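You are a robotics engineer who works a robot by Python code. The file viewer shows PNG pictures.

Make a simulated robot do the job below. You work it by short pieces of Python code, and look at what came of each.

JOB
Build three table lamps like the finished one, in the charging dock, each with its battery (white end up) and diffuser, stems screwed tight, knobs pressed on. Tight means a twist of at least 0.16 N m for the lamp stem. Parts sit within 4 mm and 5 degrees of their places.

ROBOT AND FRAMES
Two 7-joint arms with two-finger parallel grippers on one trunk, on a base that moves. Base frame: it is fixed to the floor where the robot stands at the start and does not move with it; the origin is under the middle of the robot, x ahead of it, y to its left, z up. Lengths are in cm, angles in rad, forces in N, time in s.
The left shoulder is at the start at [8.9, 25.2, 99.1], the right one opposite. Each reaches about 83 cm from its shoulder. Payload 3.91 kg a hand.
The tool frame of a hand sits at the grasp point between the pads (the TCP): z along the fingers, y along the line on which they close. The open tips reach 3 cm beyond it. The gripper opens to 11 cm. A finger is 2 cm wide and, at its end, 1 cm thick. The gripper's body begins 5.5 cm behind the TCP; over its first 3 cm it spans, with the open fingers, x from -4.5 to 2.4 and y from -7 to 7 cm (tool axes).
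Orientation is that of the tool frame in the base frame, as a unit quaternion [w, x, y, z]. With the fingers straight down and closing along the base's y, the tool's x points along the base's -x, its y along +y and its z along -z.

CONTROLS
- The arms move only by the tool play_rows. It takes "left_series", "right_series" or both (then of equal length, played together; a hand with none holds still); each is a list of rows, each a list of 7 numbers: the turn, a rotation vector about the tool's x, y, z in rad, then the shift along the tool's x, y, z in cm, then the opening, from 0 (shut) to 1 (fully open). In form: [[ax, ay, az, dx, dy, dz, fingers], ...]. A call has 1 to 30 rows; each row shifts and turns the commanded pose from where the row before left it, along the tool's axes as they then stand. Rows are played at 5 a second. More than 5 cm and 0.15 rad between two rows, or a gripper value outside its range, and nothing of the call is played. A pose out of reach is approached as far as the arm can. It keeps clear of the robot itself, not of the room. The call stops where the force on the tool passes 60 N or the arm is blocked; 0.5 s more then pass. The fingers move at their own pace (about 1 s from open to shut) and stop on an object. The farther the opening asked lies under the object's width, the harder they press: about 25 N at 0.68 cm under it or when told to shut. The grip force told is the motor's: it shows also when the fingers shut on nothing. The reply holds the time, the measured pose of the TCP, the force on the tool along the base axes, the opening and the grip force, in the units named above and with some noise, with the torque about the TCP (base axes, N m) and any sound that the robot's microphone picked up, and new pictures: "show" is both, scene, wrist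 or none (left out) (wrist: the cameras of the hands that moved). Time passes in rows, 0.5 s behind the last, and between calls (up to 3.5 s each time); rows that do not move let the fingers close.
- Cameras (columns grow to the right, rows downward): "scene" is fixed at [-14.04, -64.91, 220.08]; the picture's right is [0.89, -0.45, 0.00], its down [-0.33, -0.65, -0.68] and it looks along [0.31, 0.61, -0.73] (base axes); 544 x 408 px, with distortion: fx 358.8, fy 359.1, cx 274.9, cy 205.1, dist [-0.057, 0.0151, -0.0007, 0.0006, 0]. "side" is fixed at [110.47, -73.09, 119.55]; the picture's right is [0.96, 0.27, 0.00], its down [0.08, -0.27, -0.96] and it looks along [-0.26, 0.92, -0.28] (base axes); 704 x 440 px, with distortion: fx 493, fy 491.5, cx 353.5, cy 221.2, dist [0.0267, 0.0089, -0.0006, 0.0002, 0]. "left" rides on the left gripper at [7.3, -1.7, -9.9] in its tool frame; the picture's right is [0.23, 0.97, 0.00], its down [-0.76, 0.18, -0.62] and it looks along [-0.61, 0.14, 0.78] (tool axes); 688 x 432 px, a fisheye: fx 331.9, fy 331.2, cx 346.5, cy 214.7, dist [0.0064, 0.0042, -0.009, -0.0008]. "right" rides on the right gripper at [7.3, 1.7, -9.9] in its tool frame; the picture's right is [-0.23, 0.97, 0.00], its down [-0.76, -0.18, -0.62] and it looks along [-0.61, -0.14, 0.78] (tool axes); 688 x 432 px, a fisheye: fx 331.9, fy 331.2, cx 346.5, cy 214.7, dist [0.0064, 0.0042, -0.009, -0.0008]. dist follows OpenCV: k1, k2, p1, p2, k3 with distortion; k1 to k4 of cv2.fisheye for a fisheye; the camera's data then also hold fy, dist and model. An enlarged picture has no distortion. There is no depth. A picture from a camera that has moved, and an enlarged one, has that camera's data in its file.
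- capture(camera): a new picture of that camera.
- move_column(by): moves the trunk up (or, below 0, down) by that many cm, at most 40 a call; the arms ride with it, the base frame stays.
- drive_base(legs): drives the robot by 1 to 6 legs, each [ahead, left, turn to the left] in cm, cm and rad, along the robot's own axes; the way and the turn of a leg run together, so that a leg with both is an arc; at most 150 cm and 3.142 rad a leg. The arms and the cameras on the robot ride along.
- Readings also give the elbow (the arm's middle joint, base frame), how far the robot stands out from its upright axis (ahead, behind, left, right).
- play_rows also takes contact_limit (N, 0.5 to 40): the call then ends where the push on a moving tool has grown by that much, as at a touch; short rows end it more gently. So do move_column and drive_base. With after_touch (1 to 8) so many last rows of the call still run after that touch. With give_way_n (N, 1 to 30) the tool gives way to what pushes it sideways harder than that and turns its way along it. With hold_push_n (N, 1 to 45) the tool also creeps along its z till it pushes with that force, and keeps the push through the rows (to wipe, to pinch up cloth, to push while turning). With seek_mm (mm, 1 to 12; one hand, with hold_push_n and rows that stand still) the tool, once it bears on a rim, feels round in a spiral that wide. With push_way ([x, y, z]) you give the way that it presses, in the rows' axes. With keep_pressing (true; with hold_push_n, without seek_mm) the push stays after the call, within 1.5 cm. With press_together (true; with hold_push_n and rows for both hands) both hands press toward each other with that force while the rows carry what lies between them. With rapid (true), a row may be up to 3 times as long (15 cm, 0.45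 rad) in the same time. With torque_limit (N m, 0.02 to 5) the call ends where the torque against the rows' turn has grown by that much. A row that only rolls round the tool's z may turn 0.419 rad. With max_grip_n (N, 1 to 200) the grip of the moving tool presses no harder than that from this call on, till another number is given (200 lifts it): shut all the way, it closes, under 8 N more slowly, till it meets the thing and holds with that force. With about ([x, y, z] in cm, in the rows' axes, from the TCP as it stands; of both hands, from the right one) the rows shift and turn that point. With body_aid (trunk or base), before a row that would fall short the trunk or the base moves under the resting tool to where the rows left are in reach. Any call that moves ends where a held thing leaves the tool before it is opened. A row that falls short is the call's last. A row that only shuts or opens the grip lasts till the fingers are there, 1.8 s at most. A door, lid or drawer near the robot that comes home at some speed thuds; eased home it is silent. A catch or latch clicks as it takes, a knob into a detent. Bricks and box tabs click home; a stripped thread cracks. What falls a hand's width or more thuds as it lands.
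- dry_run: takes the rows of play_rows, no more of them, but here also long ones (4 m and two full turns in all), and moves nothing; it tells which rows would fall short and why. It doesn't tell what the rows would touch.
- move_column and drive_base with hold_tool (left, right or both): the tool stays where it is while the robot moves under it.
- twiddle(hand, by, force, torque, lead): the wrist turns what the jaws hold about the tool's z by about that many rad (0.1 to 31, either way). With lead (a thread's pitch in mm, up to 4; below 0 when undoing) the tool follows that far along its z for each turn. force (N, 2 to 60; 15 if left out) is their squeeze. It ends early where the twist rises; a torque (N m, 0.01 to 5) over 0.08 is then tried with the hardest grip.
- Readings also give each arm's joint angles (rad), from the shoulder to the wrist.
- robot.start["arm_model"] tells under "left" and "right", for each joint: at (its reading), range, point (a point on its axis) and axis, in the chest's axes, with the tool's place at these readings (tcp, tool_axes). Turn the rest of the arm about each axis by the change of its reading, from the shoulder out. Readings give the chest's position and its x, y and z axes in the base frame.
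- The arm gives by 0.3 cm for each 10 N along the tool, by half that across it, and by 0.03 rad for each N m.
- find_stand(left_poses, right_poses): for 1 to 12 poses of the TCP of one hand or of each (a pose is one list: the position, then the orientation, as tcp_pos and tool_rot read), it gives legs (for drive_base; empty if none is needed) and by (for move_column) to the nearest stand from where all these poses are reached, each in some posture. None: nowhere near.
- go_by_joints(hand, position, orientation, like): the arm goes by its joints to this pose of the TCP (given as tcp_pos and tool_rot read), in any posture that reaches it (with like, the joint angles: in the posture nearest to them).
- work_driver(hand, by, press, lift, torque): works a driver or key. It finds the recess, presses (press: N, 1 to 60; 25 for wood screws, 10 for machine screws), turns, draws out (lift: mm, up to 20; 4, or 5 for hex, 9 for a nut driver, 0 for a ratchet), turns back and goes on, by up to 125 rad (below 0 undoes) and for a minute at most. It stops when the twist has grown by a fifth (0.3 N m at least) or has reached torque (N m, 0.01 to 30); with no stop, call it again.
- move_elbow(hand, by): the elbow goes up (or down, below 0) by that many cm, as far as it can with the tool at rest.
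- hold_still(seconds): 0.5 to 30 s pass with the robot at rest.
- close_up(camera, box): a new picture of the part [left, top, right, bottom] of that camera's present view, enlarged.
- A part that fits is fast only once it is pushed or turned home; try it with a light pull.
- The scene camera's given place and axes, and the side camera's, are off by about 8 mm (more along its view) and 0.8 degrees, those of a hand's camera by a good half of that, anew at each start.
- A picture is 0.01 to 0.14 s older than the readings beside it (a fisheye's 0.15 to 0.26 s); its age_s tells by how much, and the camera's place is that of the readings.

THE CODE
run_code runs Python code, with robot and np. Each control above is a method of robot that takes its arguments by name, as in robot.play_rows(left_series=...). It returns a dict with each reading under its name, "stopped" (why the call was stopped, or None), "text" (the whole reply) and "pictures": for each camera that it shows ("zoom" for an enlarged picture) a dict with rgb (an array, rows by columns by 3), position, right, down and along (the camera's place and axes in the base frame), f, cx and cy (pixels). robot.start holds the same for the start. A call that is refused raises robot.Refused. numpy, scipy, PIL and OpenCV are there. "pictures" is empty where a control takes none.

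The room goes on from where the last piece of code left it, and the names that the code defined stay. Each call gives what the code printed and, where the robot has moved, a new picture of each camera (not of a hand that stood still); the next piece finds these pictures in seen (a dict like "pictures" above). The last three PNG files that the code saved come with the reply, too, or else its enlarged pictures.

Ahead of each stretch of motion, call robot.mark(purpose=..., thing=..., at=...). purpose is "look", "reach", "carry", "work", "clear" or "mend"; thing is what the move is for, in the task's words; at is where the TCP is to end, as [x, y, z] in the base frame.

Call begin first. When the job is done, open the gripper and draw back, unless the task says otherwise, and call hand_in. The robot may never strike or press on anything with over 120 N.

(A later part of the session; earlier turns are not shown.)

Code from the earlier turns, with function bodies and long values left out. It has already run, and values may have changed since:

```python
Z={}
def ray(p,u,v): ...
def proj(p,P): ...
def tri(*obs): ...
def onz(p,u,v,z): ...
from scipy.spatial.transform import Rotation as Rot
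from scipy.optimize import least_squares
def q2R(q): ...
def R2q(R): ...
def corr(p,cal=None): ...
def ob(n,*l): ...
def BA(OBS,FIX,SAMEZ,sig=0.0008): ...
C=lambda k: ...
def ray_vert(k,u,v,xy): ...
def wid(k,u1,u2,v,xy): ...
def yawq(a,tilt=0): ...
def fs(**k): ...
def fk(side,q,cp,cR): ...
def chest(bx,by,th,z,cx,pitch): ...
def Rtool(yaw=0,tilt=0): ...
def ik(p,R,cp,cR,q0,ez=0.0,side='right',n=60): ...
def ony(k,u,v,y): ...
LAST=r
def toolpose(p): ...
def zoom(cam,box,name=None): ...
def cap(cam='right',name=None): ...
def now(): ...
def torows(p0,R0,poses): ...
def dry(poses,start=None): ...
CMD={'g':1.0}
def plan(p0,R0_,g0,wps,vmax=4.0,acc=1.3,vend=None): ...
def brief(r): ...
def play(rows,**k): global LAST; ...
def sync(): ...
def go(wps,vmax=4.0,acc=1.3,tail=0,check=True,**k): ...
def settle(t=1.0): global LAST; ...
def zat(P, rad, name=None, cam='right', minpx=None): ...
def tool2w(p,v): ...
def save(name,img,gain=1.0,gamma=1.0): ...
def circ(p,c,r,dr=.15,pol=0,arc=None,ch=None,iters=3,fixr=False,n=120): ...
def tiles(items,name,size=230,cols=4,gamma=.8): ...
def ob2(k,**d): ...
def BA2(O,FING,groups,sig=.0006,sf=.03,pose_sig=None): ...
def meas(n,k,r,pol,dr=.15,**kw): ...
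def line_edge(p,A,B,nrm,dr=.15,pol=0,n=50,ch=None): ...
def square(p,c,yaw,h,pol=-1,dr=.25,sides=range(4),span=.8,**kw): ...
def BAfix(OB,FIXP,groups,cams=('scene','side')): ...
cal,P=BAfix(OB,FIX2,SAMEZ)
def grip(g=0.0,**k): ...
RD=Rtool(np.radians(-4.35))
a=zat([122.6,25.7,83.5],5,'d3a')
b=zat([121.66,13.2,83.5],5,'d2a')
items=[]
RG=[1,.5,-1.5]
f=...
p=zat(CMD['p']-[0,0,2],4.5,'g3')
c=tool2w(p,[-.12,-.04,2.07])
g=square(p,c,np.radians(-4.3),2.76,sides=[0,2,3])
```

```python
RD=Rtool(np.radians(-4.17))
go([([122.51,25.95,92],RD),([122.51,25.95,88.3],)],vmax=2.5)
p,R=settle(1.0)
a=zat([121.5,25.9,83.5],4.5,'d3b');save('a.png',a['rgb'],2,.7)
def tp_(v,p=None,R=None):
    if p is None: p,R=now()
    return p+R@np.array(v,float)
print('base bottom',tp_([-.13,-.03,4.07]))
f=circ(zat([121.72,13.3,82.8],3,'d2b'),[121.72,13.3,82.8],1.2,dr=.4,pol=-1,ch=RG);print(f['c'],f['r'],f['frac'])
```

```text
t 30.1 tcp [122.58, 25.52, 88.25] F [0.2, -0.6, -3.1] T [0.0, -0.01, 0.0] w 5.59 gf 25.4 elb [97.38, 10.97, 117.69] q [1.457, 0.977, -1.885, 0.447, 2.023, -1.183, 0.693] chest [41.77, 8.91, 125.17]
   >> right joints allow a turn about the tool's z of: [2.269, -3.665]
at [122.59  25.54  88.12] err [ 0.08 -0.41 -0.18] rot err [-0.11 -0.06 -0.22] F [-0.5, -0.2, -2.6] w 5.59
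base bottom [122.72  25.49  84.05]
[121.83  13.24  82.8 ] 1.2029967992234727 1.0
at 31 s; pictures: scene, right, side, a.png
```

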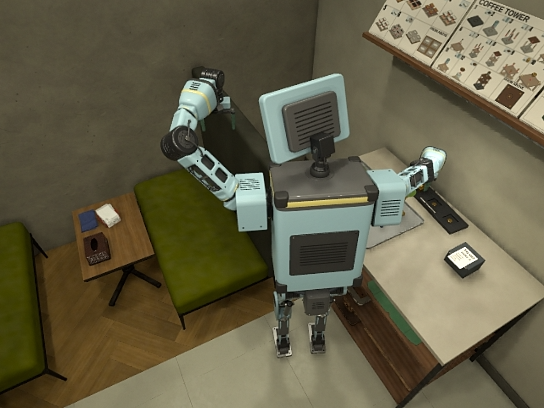

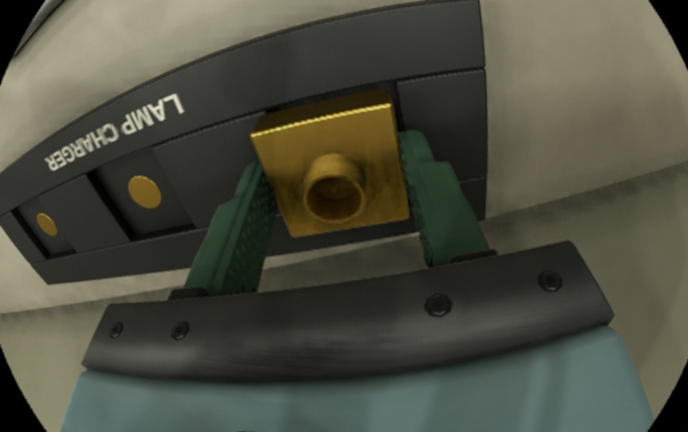

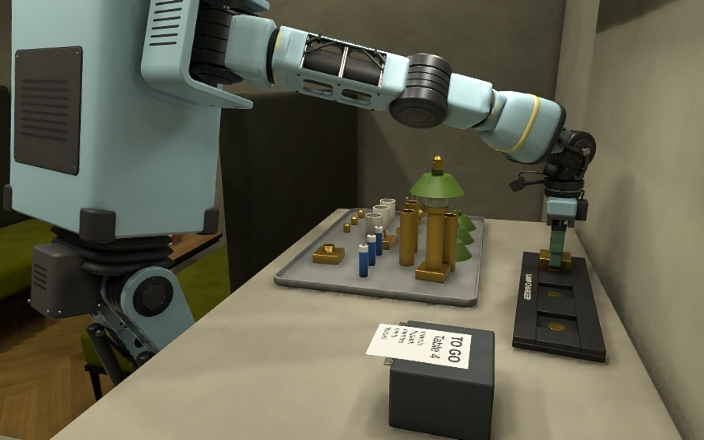

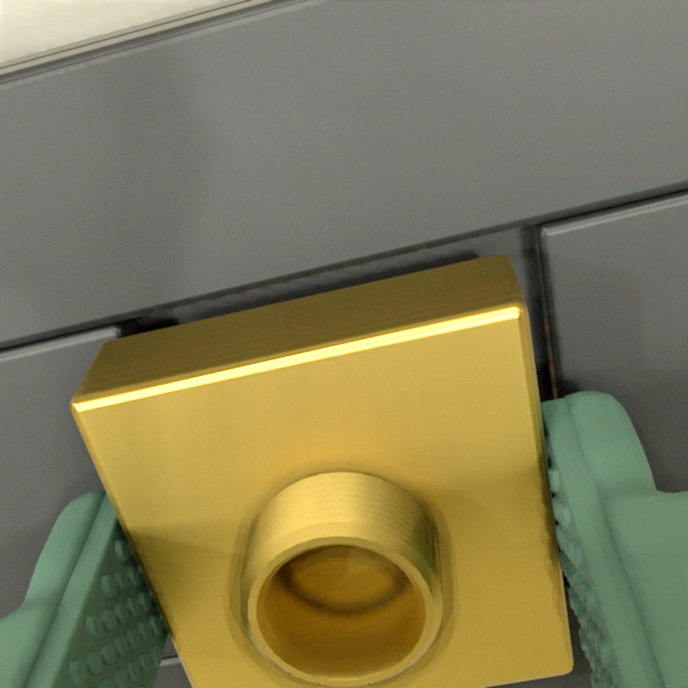

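```python
for i in range(3):
    settle(.7);print(LAST['right_joint angles'],LAST['right_elbow'],LAST['chest position'])
X=np.array([onz(C('d3b'),u,v,83.6) for u,v in[(120,326),(538,226)]]);print(X,X.mean(0))
X=np.array([onz(C('d3b'),u,v,84.05) for u,v in[(105,342),(510,254)]]);print(X,X.mean(0))
```

```text
at [122.59  25.54  88.13] err [ 0.08 -0.41 -0.17] rot err [-0.11 -0.07 -0.22] F [0.6, -0.3, -3.1] w 5.59
[1.457, 0.977, -1.887, 0.447, 2.021, -1.183, 0.693] [97.38, 10.97, 117.69] [41.77, 8.9, 125.17]
at [122.59  25.54  88.12] err [ 0.08 -0.41 -0.18] rot err [-0.11 -0.07 -0.22] F [0.4, -0.9, -2.6] w 5.59
[1.457, 0.977, -1.887, 0.447, 2.021, -1.183, 0.693] [97.38, 10.97, 117.69] [41.77, 8.9, 125.17]
at [122.59  25.54  88.12] err [ 0.08 -0.41 -0.18] rot err [-0.11 -0.07 -0.22] F [0.5, -0.3, -3.2] w 5.59
[1.457, 0.977, -1.887, 0.447, 2.021, -1.183, 0.693] [97.38, 10.97, 117.69] [41.77, 8.9, 125.17]
[[119.72  23.1   83.6 ]
 [120.12  28.96  83.6 ]] [119.92  26.03  83.6 ]
[[119.73  22.97  84.05]
 [120.21  28.52  84.05]] [119.97  25.74  84.05]
at 33 s; pictures: scene, side
```

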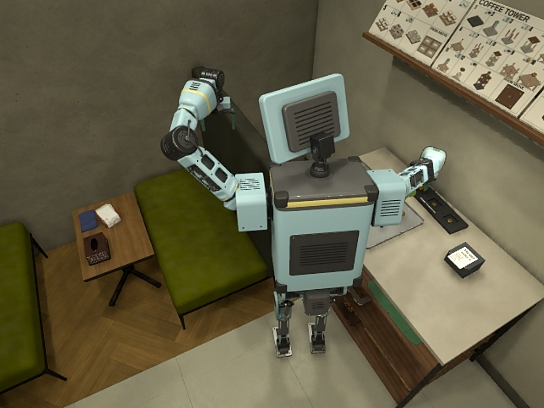

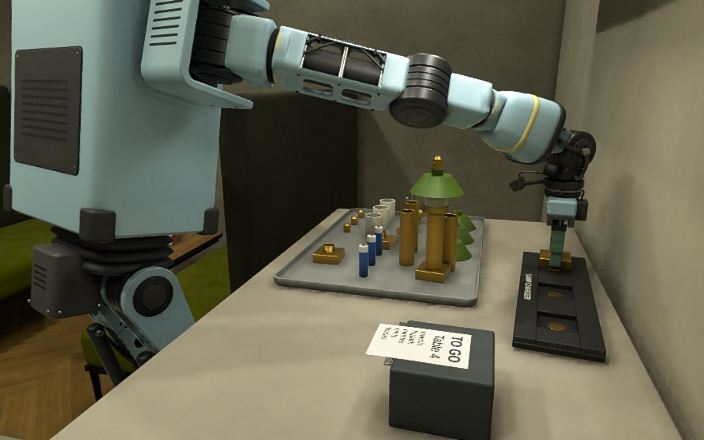

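```python
def nudge(d,n=1,**k):
    d=np.array(d,float);ps=[(CMD['p']+d*(i+1)/n,CMD['R'],CMD['g']) for i in range(n)]
    r=play(torows(CMD['p'],CMD['R'],ps),**k)
    if r['stopped']: sync()
    else: CMD['p']=ps[-1][0]
    return r
nudge([.04,.32,0]);p,R=settle(.5)
b=tp_([-.13,-.03,4.07]);print(b)
if np.hypot(b[0]-122.76,b[1]-25.82)<.09:
    nudge([0,0,-1.6],n=6,contact_limit=5);settle(.5)
```

```text
t 33.8 tcp [122.58, 26.08, 88.21] F [0.1, 0.4, -2.9] T [-0.04, 0.01, 0.01] w 5.59 gf 24.8 elb [96.94, 11.86, 117.08] q [1.447, 0.949, -1.876, 0.396, 2.03, -1.196, 0.674] chest [41.77, 8.93, 125.17]
   >> right joints allow a turn about the tool's z of: [2.269, -3.665]
at [122.55  25.93  88.3 ] err [ 0.   -0.34  0.  ] rot err [-0.03 -0.02 -0.18] F [0.0, 1.0, -2.9] w 5.59
[122.68  25.88  84.23]
at 34 s; pictures: scene, right, side
```

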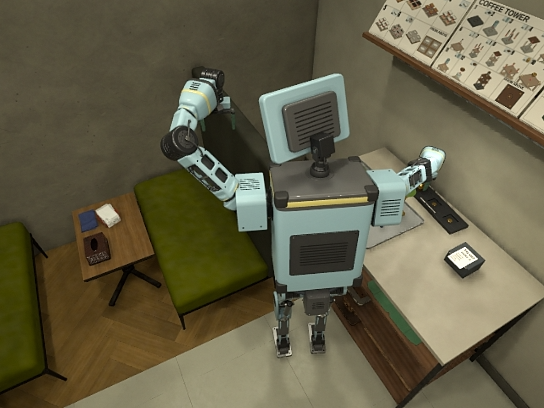

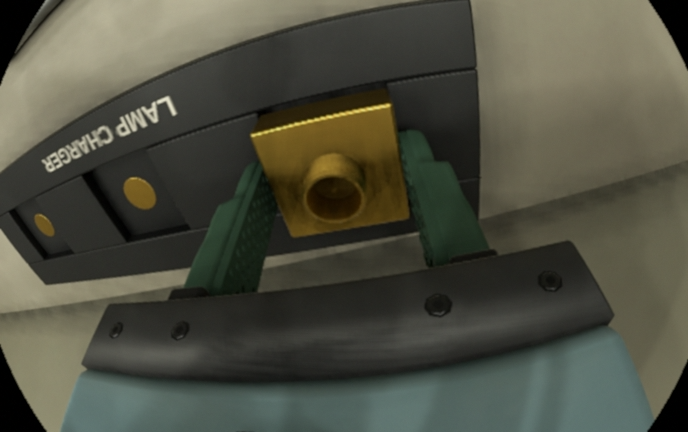

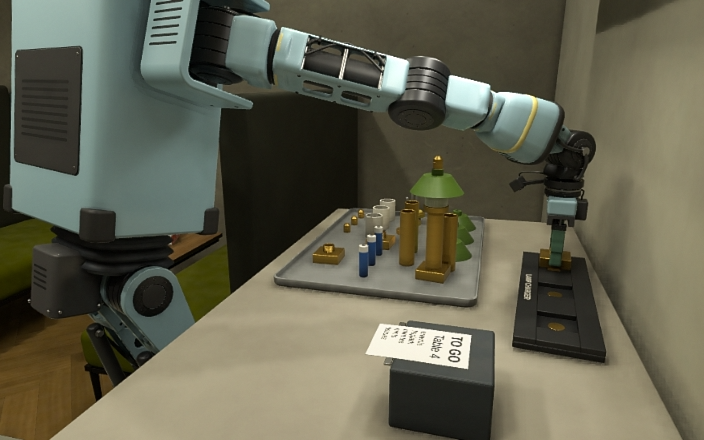

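```python
t=robot.dry_run(right_series=[[0,0,0,0,0,.28,0]]*6)['text'];print(t)
if 'every row' in t:
    nudge([0,0,-1.68],n=6,contact_limit=5);settle(.5);print(tp_([-.13,-.03,4.07]))
    save('a.png',zat([121.5,25.9,83.5],4.5,'d3c')['rgb'],2,.7)
```

```text
every row is in reach
t 35.6 tcp [122.48, 26.01, 87.64] F [-0.4, -2.6, -3.7] T [-0.1, -0.05, 0.07] w 5.59 gf 25.0 elb [96.55, 12.13, 116.63] q [1.429, 0.935, -1.857, 0.374, 2.021, -1.196, 0.667] chest [41.77, 8.87, 125.17]
   >> right joints allow a turn about the tool's z of: [2.443, -3.665] | stopped in row 4 (right hand): the force on the tool changed by as much as was asked; the commanded pose now lies on the row's line, as far along as the tool got
at [122.4   25.99  87.61] err [ 0.01  0.01 -0.  ] rot err [-0.09  0.13  0.13] F [0.4, -3.2, -3.7] w 5.59
[122.54  25.92  83.54]
at 36 s; pictures: scene, right, side, a.png
```

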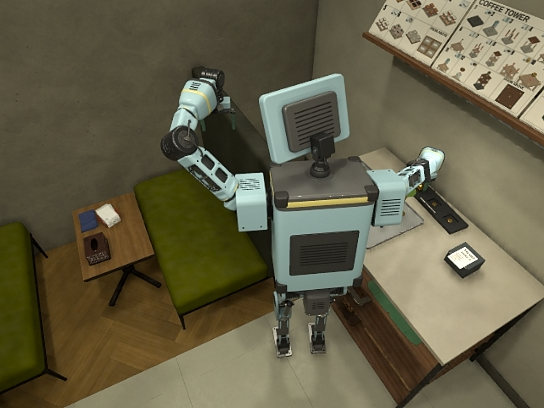

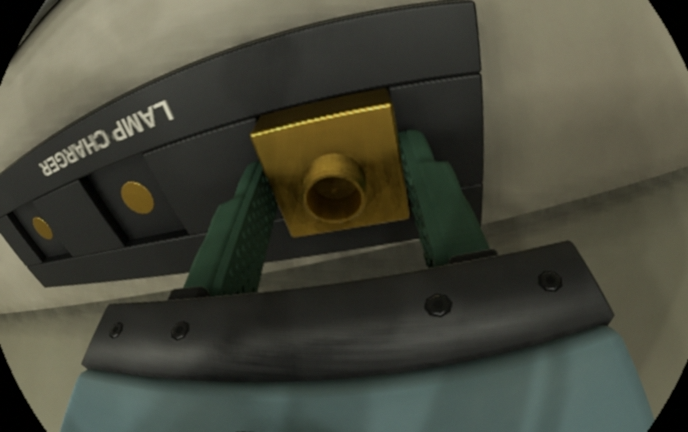

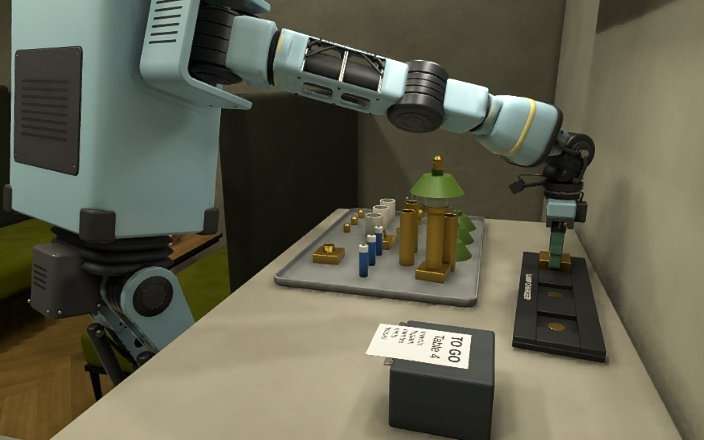

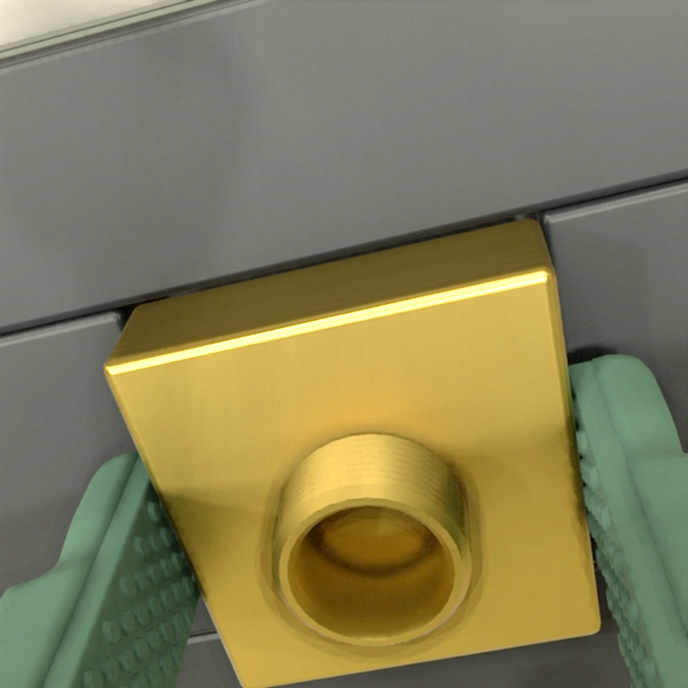

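```python
ps=[(CMD['p']+[.1,-.1,-.05],CMD['R'],0)]+[(CMD['p']+[.12,-.12,-.05-.2*i],CMD['R'],0) for i in range(1,6)]
r=play(torows(CMD['p'],CMD['R'],ps),contact_limit=7)
if r['stopped']: sync()
else: CMD['p']=ps[-1][0]
settle(.5);print(tp_([-.13,-.03,4.07]))
save('a.png',zat([121.5,25.9,83.5],4.5,'d3c')['rgb'],2,.7)
```

```text
t 38.0 tcp [122.55, 25.99, 87.03] F [0.5, -0.1, -2.4] T [0.0, -0.05, 0.04] w 5.59 gf 25.5 elb [95.42, 14.04, 115.58] q [1.361, 0.855, -1.745, 0.204, 1.988, -1.229, 0.581] chest [41.7, 8.83, 125.21]
   >> right joints allow a turn about the tool's z of: [2.443, -3.665] | stopped in row 6 (right hand): the force on the tool changed by as much as was asked; the commanded pose now lies on the row's line, as far along as the tool got
at [122.48  25.9   87.18] err [-0. -0. -0.] rot err [ 0.    0.   -0.01] F [0.1, -0.1, -2.7] w 5.59
[122.62  25.86  83.11]
at 38 s; pictures: scene, right, side, a.png
```

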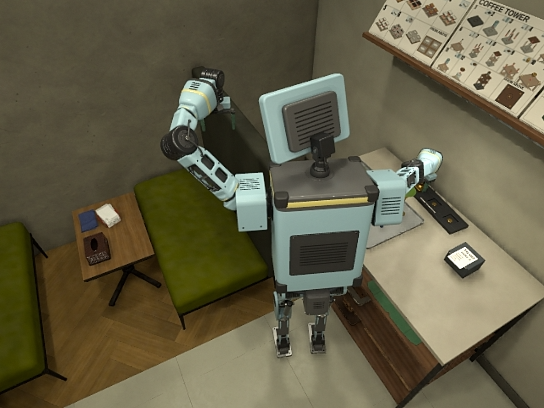

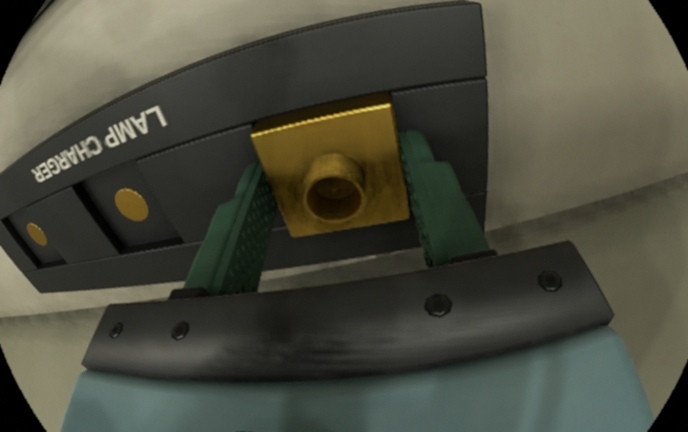

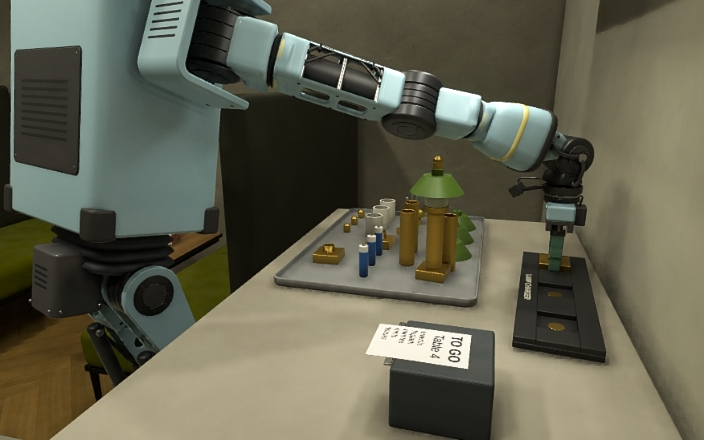

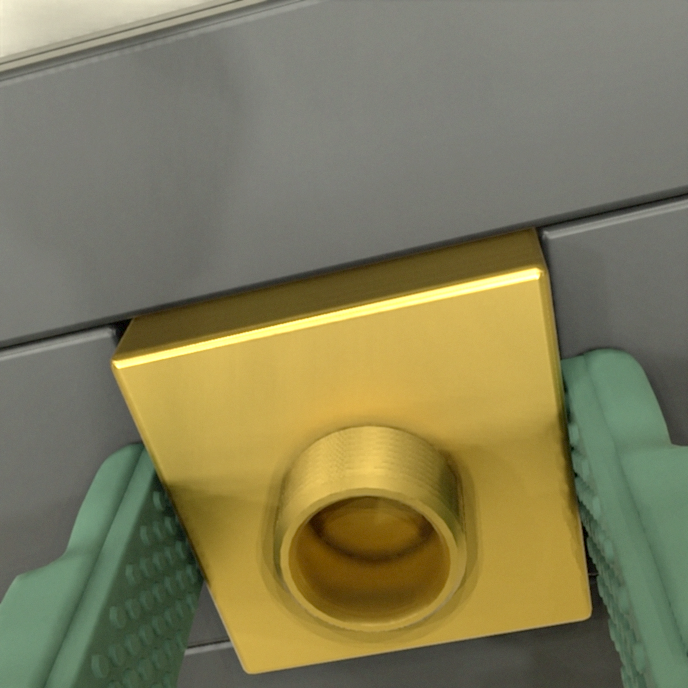

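```python
CMD['p']=np.array([122.67,26.15,87.15]);CMD['R']=RD
p=Z['r7']
def onplane(p,u,v,pt,n):
    o,d=ray(corr(p),u,v);return o+d*((pt-o)@n)/(d@n)
print('finger profile',[p['tR'].T@(onplane(p,u,v,tool2w(p,[1,0,0]),p['tR'][:,0])-p['tp']) for u,v in[(233,146),(322,155),(360,228),(417,232),(480,335),(605,505)]])
robot.mark(purpose='clear',thing='lamp base',at=[122.4,26,93])
grip(.62)
robot.mark(purpose='reach',thing='battery',at=[86.7,26.9,89.3])
go([([122.4,26,92],RD,.62),([116,30,100],RD,.5),([96,32,103],RD,.33),([87,27.3,99],),([86.7,26.9,94],)])
settle(.7)
a=zat([86.7,26.9,86],4.5,'b3a');save('a.png',a['rgb'],1.2,.8)
zoom('side',[520,235,610,340],'s12')
```

```text
finger profile [array([1.  , 3.91, 2.91]), array([1.  , 4.85, 2.17]), array([1.  , 4.78, 0.33]), array([1.  , 5.28, 0.04]), array([ 1.  ,  5.22, -1.87]), array([ 1.  ,  5.28, -4.1 ])]
t 39.0 tcp [122.55, 25.97, 87.04] F [0.0, -0.4, 0.0] T [-0.03, -0.03, 0.0] w 6.85 gf 0.0 elb [95.42, 14.04, 115.58] q [1.361, 0.855, -1.744, 0.201, 1.988, -1.227, 0.579] chest [41.68, 8.82, 125.22]
   >> right joints allow a turn about the tool's z of: [2.443, -3.665]
t 42.7 tcp [86.63, 26.65, 93.63] F [0.4, 0.1, -0.1] T [0.0, -0.02, -0.01] w 3.66 gf 0.0 elb [99.18, 0.58, 123.33] q [1.74, 1.326, -1.967, 2.199, 1.309, -1.241, 2.204] chest [41.65, 8.89, 124.99]
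   >> right joints allow a turn about the tool's z of: [0.698, -5.236]
at [86.67 26.69 93.7 ] err [-0.03 -0.21 -0.3 ] rot err [ 0.23 -0.15 -0.09] F [-0.2, 0.4, -1.2] w 3.66
at 43 s; pictures: scene, right, side, a.png
```

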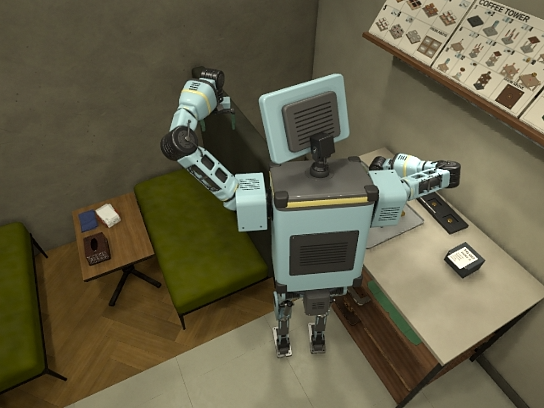

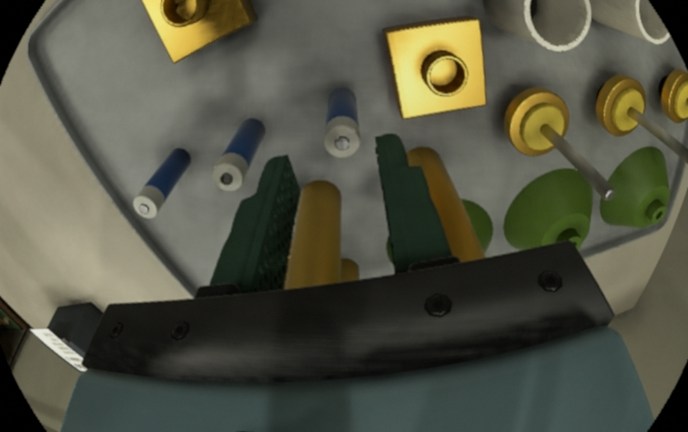

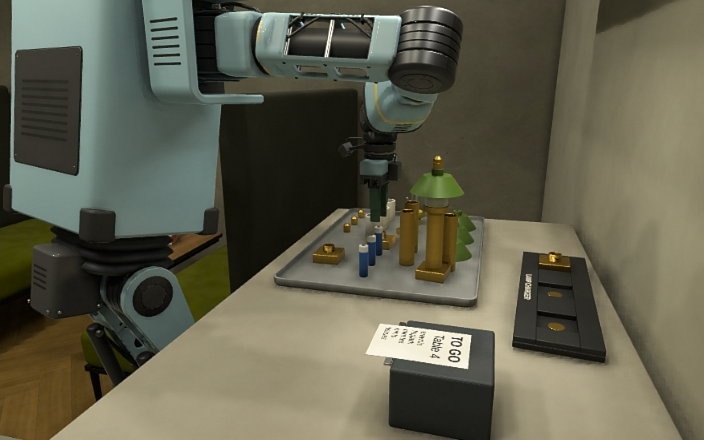

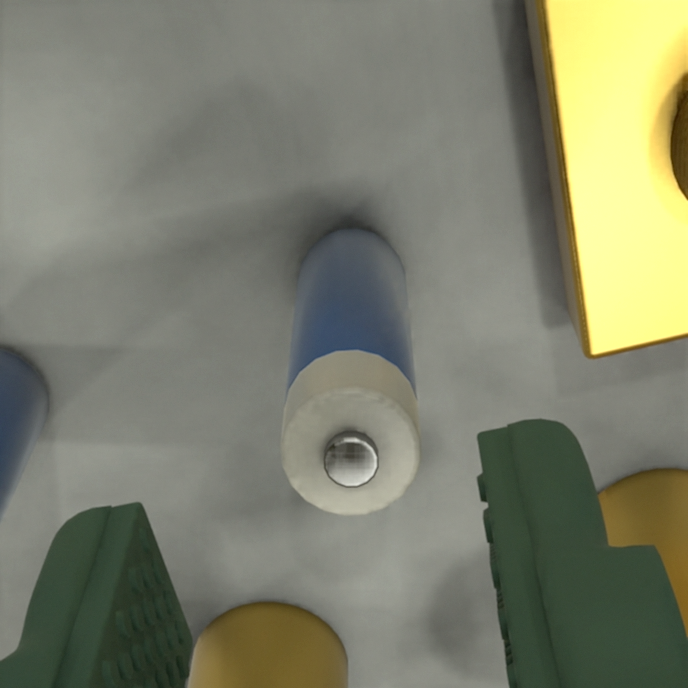

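```python
items=[];BL=[-1,-1,0]
zat([86.74,20.43,86],5,'b2a');zat([86.79,13.88,86],5,'b1a')
for n,k in[('bat3','b3a'),('bat2','b2a'),('bat1','b1a')]:
    cam=C(k)['position'];a0=np.degrees(np.arctan2(cam[1]-P[n][1],cam[0]-P[n][0]))
    f=circ(Z[k],[*P[n][:2],82.02],.88,dr=.3,pol=1,arc=(a0-70,a0+70),ch=[1,.5,-.5],fixr=True);print(n,'foot',f['c'],f['frac']);items.append((Z[k],f,n))
    for z in(88.2,88.3,88.4):
        f=circ(Z[k],[*P[n][:2],z],.9,dr=.25,pol=-1,arc=(a0+105,a0+255),fixr=True);print('   top',f['c'],f['frac'])
    items.append((Z[k],f,n))
p=zat([85.75,33.27,84.5],5,'ba3');f=circ(p,P['base3'],1.04,pol=1);print(f['c'],f['r']);items.append((p,f,'base3'))
g=square(p,f['c']-[0,0,1.45],np.radians(-3.1),2.75);print(g['c'],np.degrees(g['yaw']),g['h']);items.append((p,g,'base3'))
tiles(items,'t.png');save('a.png',Z['s12']['rgb'],1.3,.8)
```

```text
bat3 foot [86.69 26.97 82.02] 0.75
   top [86.83 26.92 88.2 ] 1.0
   top [86.77 26.94 88.3 ] 1.0
   top [86.72 26.95 88.4 ] 1.0
bat2 foot [86.76 20.41 82.02] 0.8833333333333333
   top [86.91 20.26 88.2 ] 1.0
   top [86.86 20.32 88.3 ] 1.0
   top [86.8  20.39 88.4 ] 1.0
bat1 foot [86.83 13.81 82.02] 0.7416666666666667
   top [86.75 13.82 88.2 ] 0.25
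   top [86.91 13.69 88.3 ] 1.0
   top [86.86 13.8  88.4 ] 1.0
[85.75 33.31 85.46] 1.0413040682778671
[85.75 33.31 84.01] -3.3221199578506257 2.707907413009284
at 43 s; pictures: t.png, a.png
```

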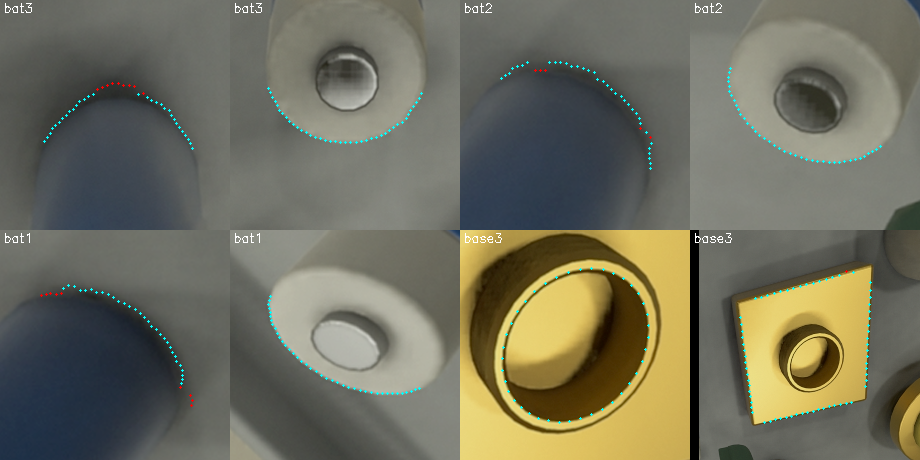

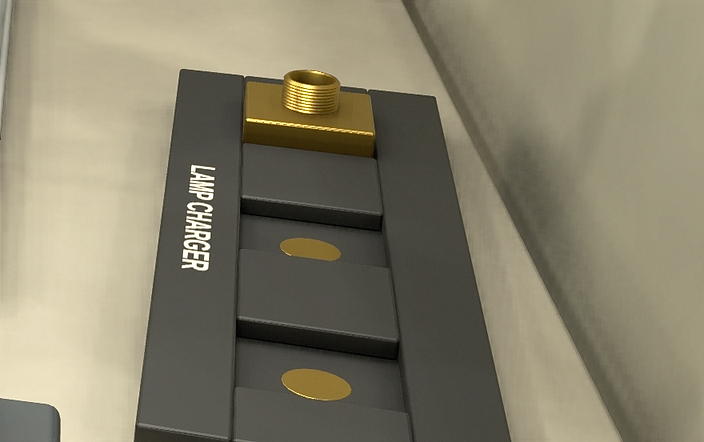

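```python
def to(tgt,via=None,vmax=2.0,acc=.8,g=None,R=None,**k):
    # go so that the MEASURED tool lands on tgt (takes out the present standing error)
    p,_=now();off=CMD['p']-p
    w=[] if via is None else [(np.array(v)+off,R,g) for v in via]
    return go(w+[(np.array(tgt)+off,R,g)],vmax=vmax,acc=acc,**k)
to([86.73,26.95,88.9],via=[[86.73,26.95,91.5]],g=.3)
p,R=now();print(p)
if abs(p[1]-26.95)<.25 and abs(p[0]-86.73)<.3:
    grip(0,max_grip_n=15);p,R=settle(.5)
    a=zat([86.7,26.9,86.5],4,'b3g');f=circ(a,[p[0],p[1],88.38],.9,dr=.3,pol=-1,arc=(-60,60),fixr=True);print(f['c'],f['frac'],R.T@(f['c']-p))
    save('a.png',a['rgb'],1.2,.8)
```

```text
t 45.0 tcp [86.71, 26.96, 88.9] F [0.4, -0.4, -0.8] T [0.05, -0.03, 0.01] w 3.36 gf 0.1 elb [99.08, 2.63, 121.71] q [1.63, 1.262, -1.995, 2.119, 1.223, -1.133, 2.231] chest [41.65, 8.89, 124.99]
   >> right joints allow a turn about the tool's z of: [0.698, -5.236]
[86.65 27.14 88.85]
t 46.2 tcp [86.71, 26.97, 88.93] F [0.2, 0.5, 0.1] T [0.04, 0.01, 0.0] w 1.75 gf 14.0 elb [99.48, 2.39, 121.65] q [1.63, 1.262, -1.995, 2.119, 1.223, -1.134, 2.229] chest [41.65, 8.89, 124.99]
   >> right joints allow a turn about the tool's z of: [0.698, -5.236]
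at [86.64 27.14 88.88] err [-0.12 -0.02 -0.32] rot err [ 0.24 -0.13 -0.18] F [-0.3, -0.2, -0.1] w 1.75
[87.06 26.97 88.38] 0.30833333333333335 [-0.43 -0.14  0.5 ]
at 47 s; pictures: scene, right, side, a.png
```

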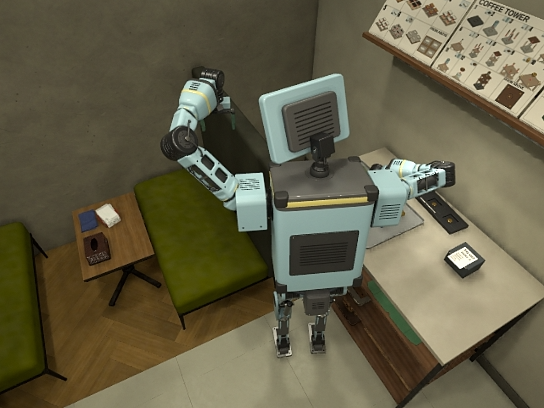

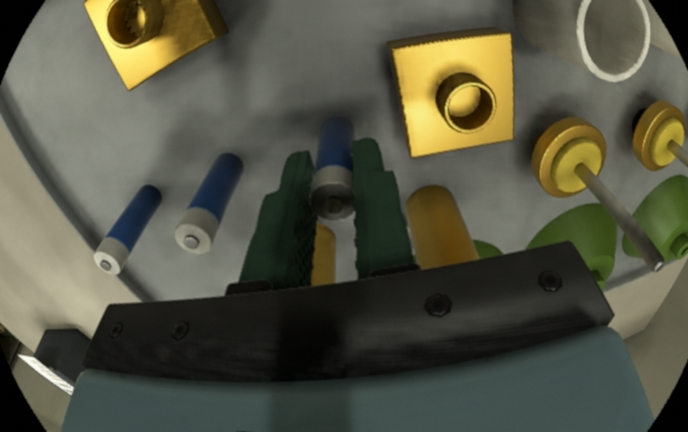

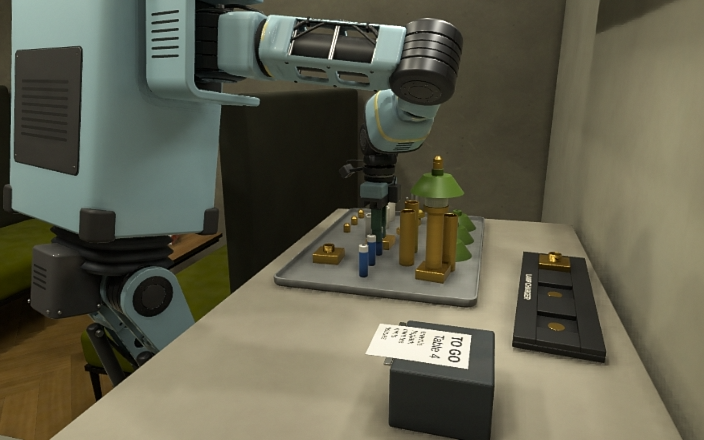

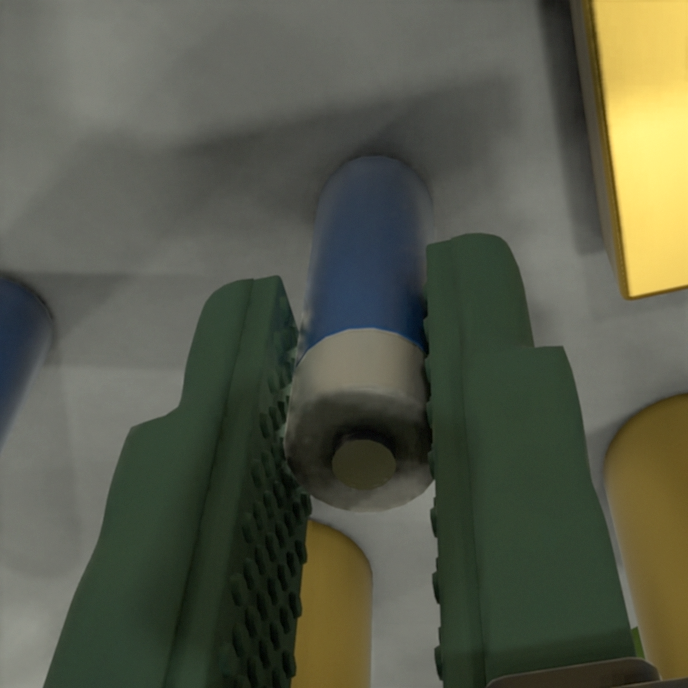

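```python
def sil(p,c,r,z0,z1,dr=.3,n=40,ch=None,sides=(-1,1),pol=0):
    """sideways place of an upright cylinder's outline: returns axis offset along nrm at z0 and z1"""
    q=corr(p);c=np.array(c[:2],float);v=c-q['position'][:2];D=np.linalg.norm(v);v/=D;nr=np.array([v[1],-v[0],0.])
    ra=r*D/np.sqrt(D*D-r*r);E=[];K=[];off=np.zeros(2)
    for it in range(3):
        E=[];K=[]
        for sg in sides:
            e=line_edge(p,np.array([*c,z0])+nr*(sg*ra+off[0]),np.array([*c,z1])+nr*(sg*ra+off[1]),nr*sg,dr,pol,n,ch);E+=list(e);K+=[sg]*len(e)
        E=np.array(E);K=np.array(K);t=(E[:,2]-z0)/(z1-z0);y=(E[:,:2]-c)@nr[:2];two=len(sides)==2
        s=least_squares(lambda x:np.r_[y-(x[0]*(1-t)+x[1]*t+K*(x[2] if two else ra)),(x[0]-x[1])*.05],[*off,ra],loss='cauchy',f_scale=.015)
        off=s.x[:2];ra=s.x[2] if two else ra;dr=max(.08,dr*.5)
    inl=abs(s.fun[:-1])<.03
    return dict(off=off,n=nr[:2],r=ra*np.sqrt(D*D-r*r)/D,c=c,lat=c@nr[:2]+off,E=proj(q,E),inl=inl,frac=inl.mean())
def sidezoom(P,name=None,h=None):
    uv=proj(C('side0'),P)[0];w=h or 50
    return zoom('side',[uv[0]-w,uv[1]-w*.625,uv[0]+w,uv[1]+w*.625],name)
D3=np.array([122.64,25.88])
robot.mark(purpose='carry',thing='battery',at=[122.6,25.9,91.7])
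go([([86.76,27.3,97],RD),([91,31,104],),([105,32.5,105],),([119,28,102],),([122.6,26.0,97],),([122.6,26.0,94.3],)])
p,R=settle(.7)
a=zat([*D3,87],4,'i1');b=sidezoom([*D3,88],'i1s')
save('a.png',a['rgb'],1.3,.8);save('b.png',b['rgb'],1.3,.8)
```

```text
t 50.7 tcp [122.38, 25.8, 94.01] F [0.5, 0.2, -0.5] T [0.01, 0.03, 0.0] w 1.75 gf 13.5 elb [98.65, 7.63, 120.95] q [1.557, 1.1, -1.752, 0.665, 1.796, -1.283, 0.826] chest [41.64, 8.79, 125.26]
   >> right joints allow a turn about the tool's z of: [2.094, -3.84]
at [122.27  25.82  93.99] err [-0.33 -0.18 -0.31] rot err [-0.12 -0.36 -0.1 ] F [0.4, -0.2, -0.7] w 1.75
at 51 s; pictures: scene, right, side, a.png, b.png
```

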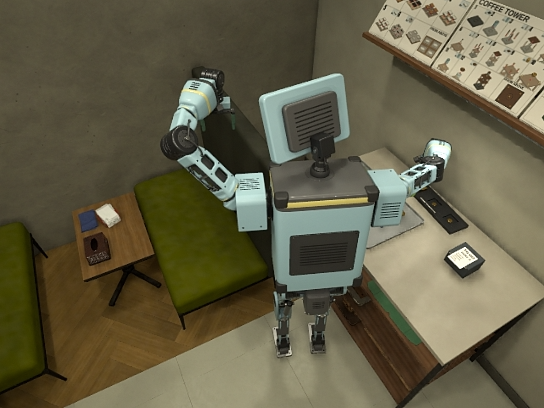

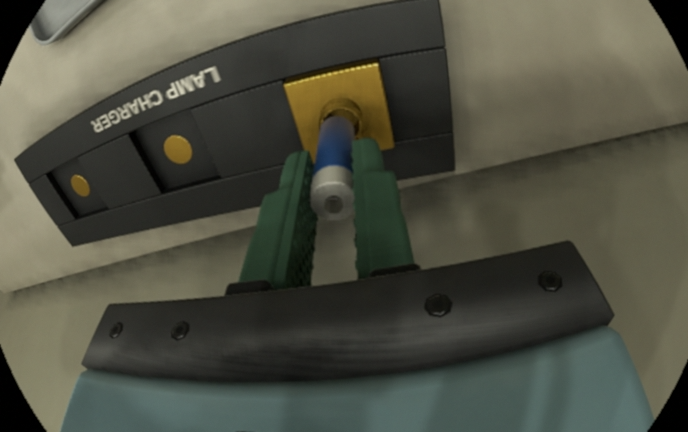

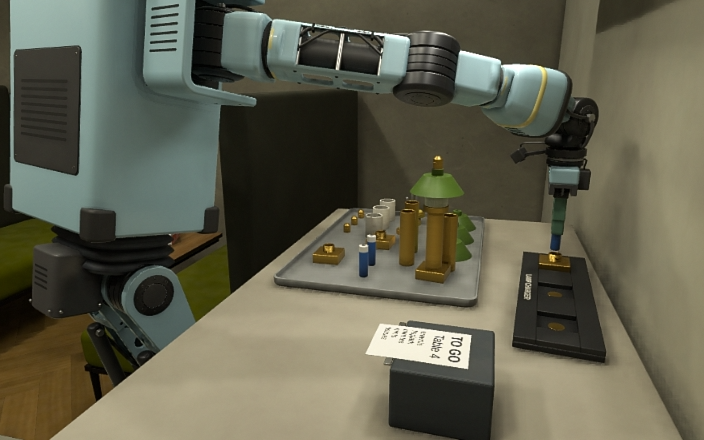

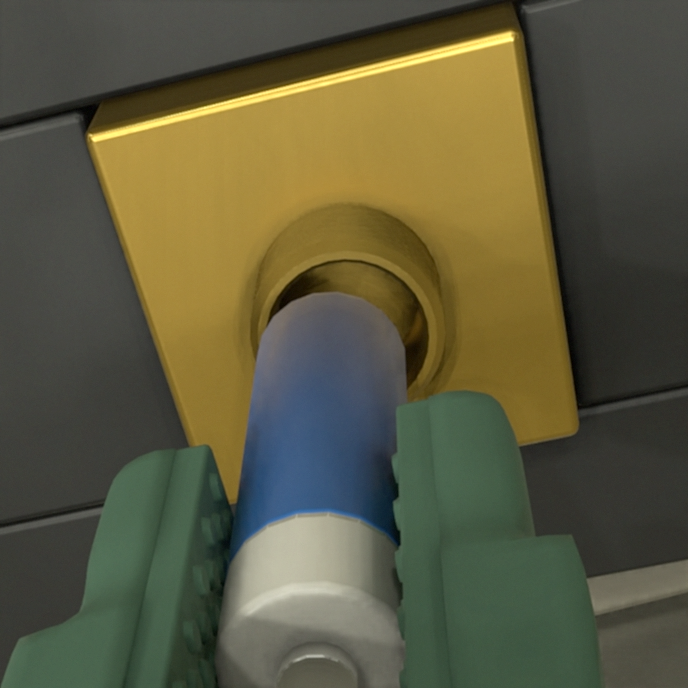

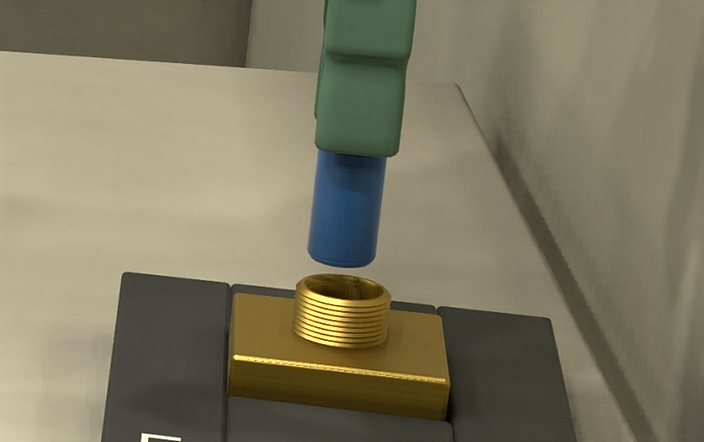

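```python
a,b=Z['i1'],Z['i1s'];BY=[-1,-.3,1.3]
fn=circ(a,[*D3,86.3],1.04,dr=.3,pol=1,arc=(70,270));print('cup',fn['c'],fn['r'],fn['frac'])
fb=circ(a,[122.4,25.75,87.1],.88,dr=.3,pol=-1,arc=(110,250),ch=BY);print('bat foot',fb['c'],fb['r'],fb['frac'])
s1=sil(b,D3,1.22,85.1,86.0,dr=.4);s2=sil(b,D3,.9,87.5,89.6,dr=.5,ch=BY)
print('side cup',s1['off'],s1['r'],s1['frac'],'bat',s2['off'],s2['r'],s2['frac'],s1['n'])
tiles([(a,fn,'cup'),(a,fb,'bat'),(b,s1,'cup'),(b,s2,'bat')],'t.png')
print(ray_vert('i1s',343,286,D3),ray_vert('i1s',342,257,D3))
```

```text
cup [122.55  25.91  86.3 ] 1.043131194339548 0.8583333333333333
bat foot [122.48  25.73  87.1 ] 0.9300736361366437 0.7166666666666667
side cup [0.1  0.08] 1.092661233252935 0.4918032786885246 bat [-0.23 -0.23] 0.8875817704178224 1.0 [ 0.99 -0.12]
[122.56  25.89  86.05] [122.45  25.9   86.9 ]
at 51 s; pictures: t.png
```

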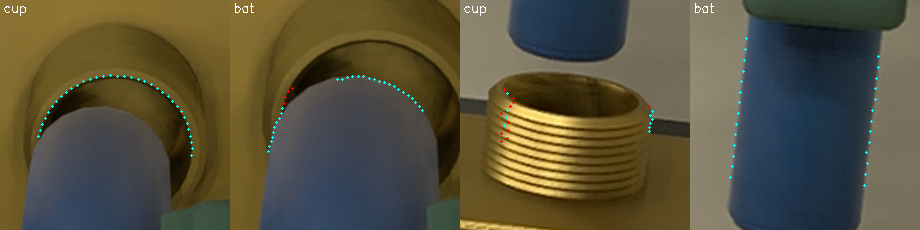

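```python
nudge([.15,.18,-.45],n=2);p,R=settle(.5)
def batcheck(D,zc=86.3):
    p,R=now();a=zat([*D,87],4,'i1');b=sidezoom([*D,88],'i1s');zb=p[2]-6.88
    fn=circ(a,[*D,zc],1.04,dr=.25,pol=1,arc=(90,270),fixr=True)
    fb=circ(a,[p[0]+.12,p[1]-.08,zb],.9,dr=.25,pol=-1,arc=(100,260),ch=BY,fixr=True)
    s2=sil(b,D,.9,zb+.2,zb+2.3,dr=.5,ch=BY);fs_=circ(b,[*D,zc-.25],1.04,dr=.3,pol=1,fixr=True)
    print('hand: cup',fn['c'],fn['frac'],'bat',fb['c'],fb['frac'],'d',(fn['c']-fb['c'])[:2]);print('side: cup',(fs_['c'][:2]-D)@s2['n'],fs_['frac'],'bat',s2['off'])
    tiles([(a,fn,'cup'),(a,fb,'bat'),(b,fs_,'cup'),(b,s2,'bat')],'t.png');save('a.png',a['rgb'],1.3,.8);save('b.png',b['rgb'],1.3,.8)
batcheck(D3)
```

```text
t 52.3 tcp [122.49, 26.02, 93.66] F [-0.5, 0.0, -0.1] T [0.0, 0.02, 0.01] w 1.75 gf 13.7 elb [98.34, 8.55, 120.78] q [1.546, 1.08, -1.749, 0.63, 1.803, -1.281, 0.81] chest [41.64, 8.78, 125.26]
   >> right joints allow a turn about the tool's z of: [2.094, -3.84]
at [122.51  26.15  93.71] err [-0.24 -0.03 -0.14] rot err [-0.03 -0.34 -0.15] F [-0.3, -0.4, -1.0] w 1.75
hand: cup [122.68  25.96  86.3 ] 1.0 bat [122.67  26.07  86.83] 0.8666666666666667 d [ 0.01 -0.11]
side: cup -0.06591330396553455 0.325 bat [-0.15 -0.15]
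at 53 s; pictures: scene, right, side, t.png, a.png, b.png
```

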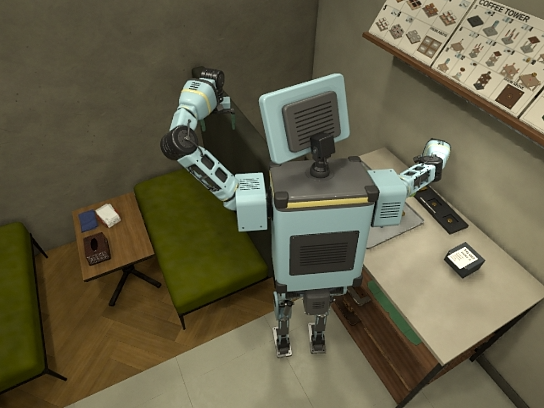

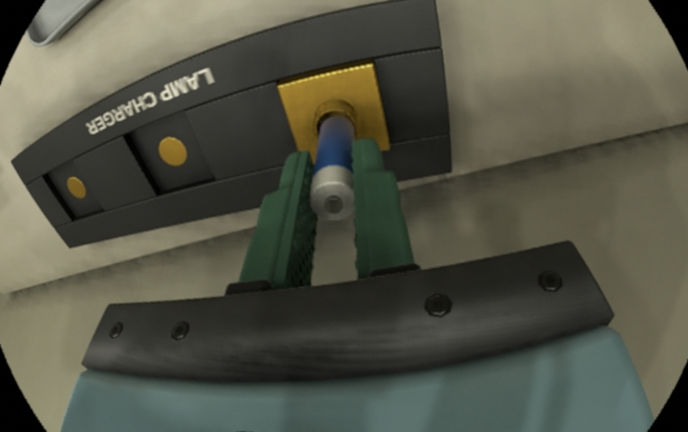

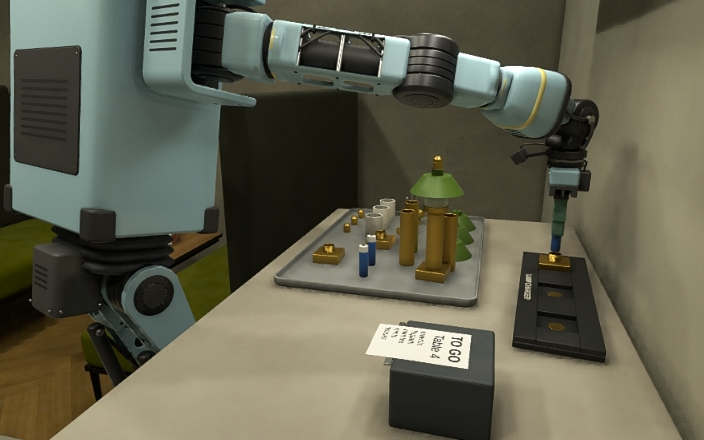

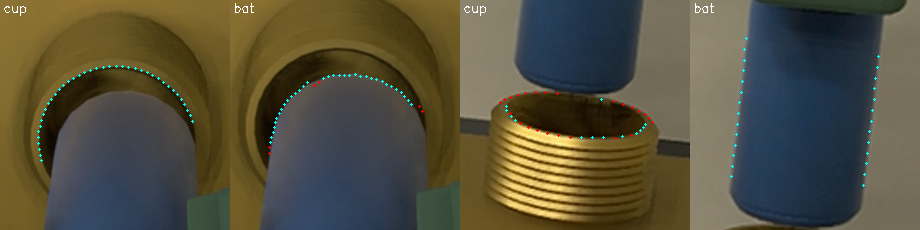

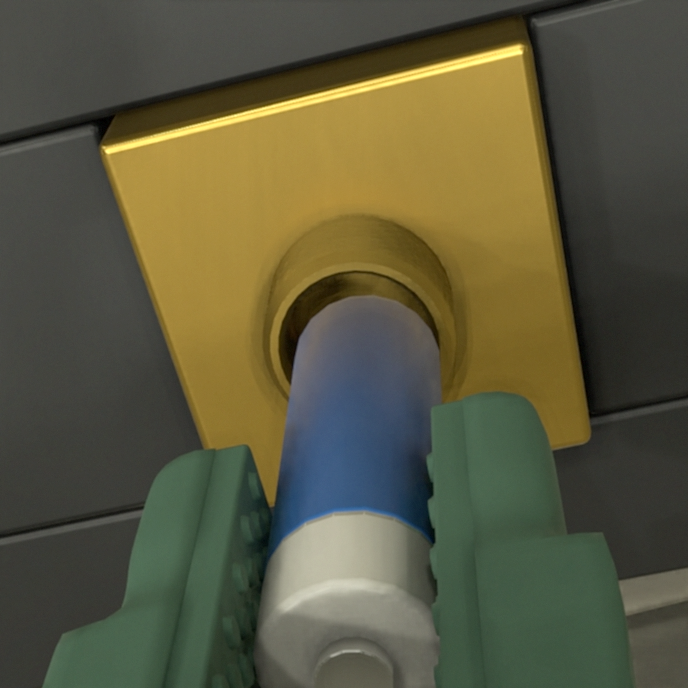

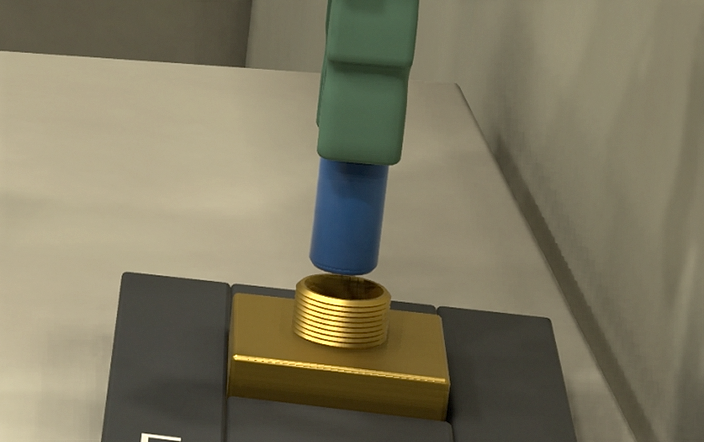

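```python
def insert(dxy,depth,step=.25,first=.3,lim=4,**k):
    p0=CMD['p'].copy();n=int(np.ceil((depth-first)/step))
    ps=[(p0+[dxy[0],dxy[1],-first-(depth-first)*i/n],CMD['R'],CMD['g']) for i in range(n+1)]
    zm=now()[0][2]
    r=play(torows(p0,CMD['R'],ps),contact_limit=lim,**k);CMD['p']=ps[-1][0].copy()
    if r['stopped']: CMD['p'][2]=now()[0][2]
    return r
insert([.06,-.09],2.25,lim=4);p,R=now();print(p,'foot z',p[2]-6.88)
save('b.png',sidezoom([*D3,88],'i1s')['rgb'],1.3,.8)
```

```text
t 55.4 tcp [122.65, 25.69, 91.66] F [0.2, 1.3, 0.0] T [-0.02, 0.0, 0.01] w 1.75 gf 14.1 elb [97.9, 9.5, 119.34] q [1.485, 1.04, -1.726, 0.55, 1.829, -1.257, 0.764] chest [41.63, 8.78, 125.25]
   >> right joints allow a turn about the tool's z of: [2.269, -3.665] | stopped in row 9 (right hand): the force on the tool changed by as much as was asked; the commanded pose now lies on the row's line, as far along as the tool got
[122.5   25.9   91.61] foot z 84.72599723718852
at 55 s; pictures: scene, right, side, b.png
```

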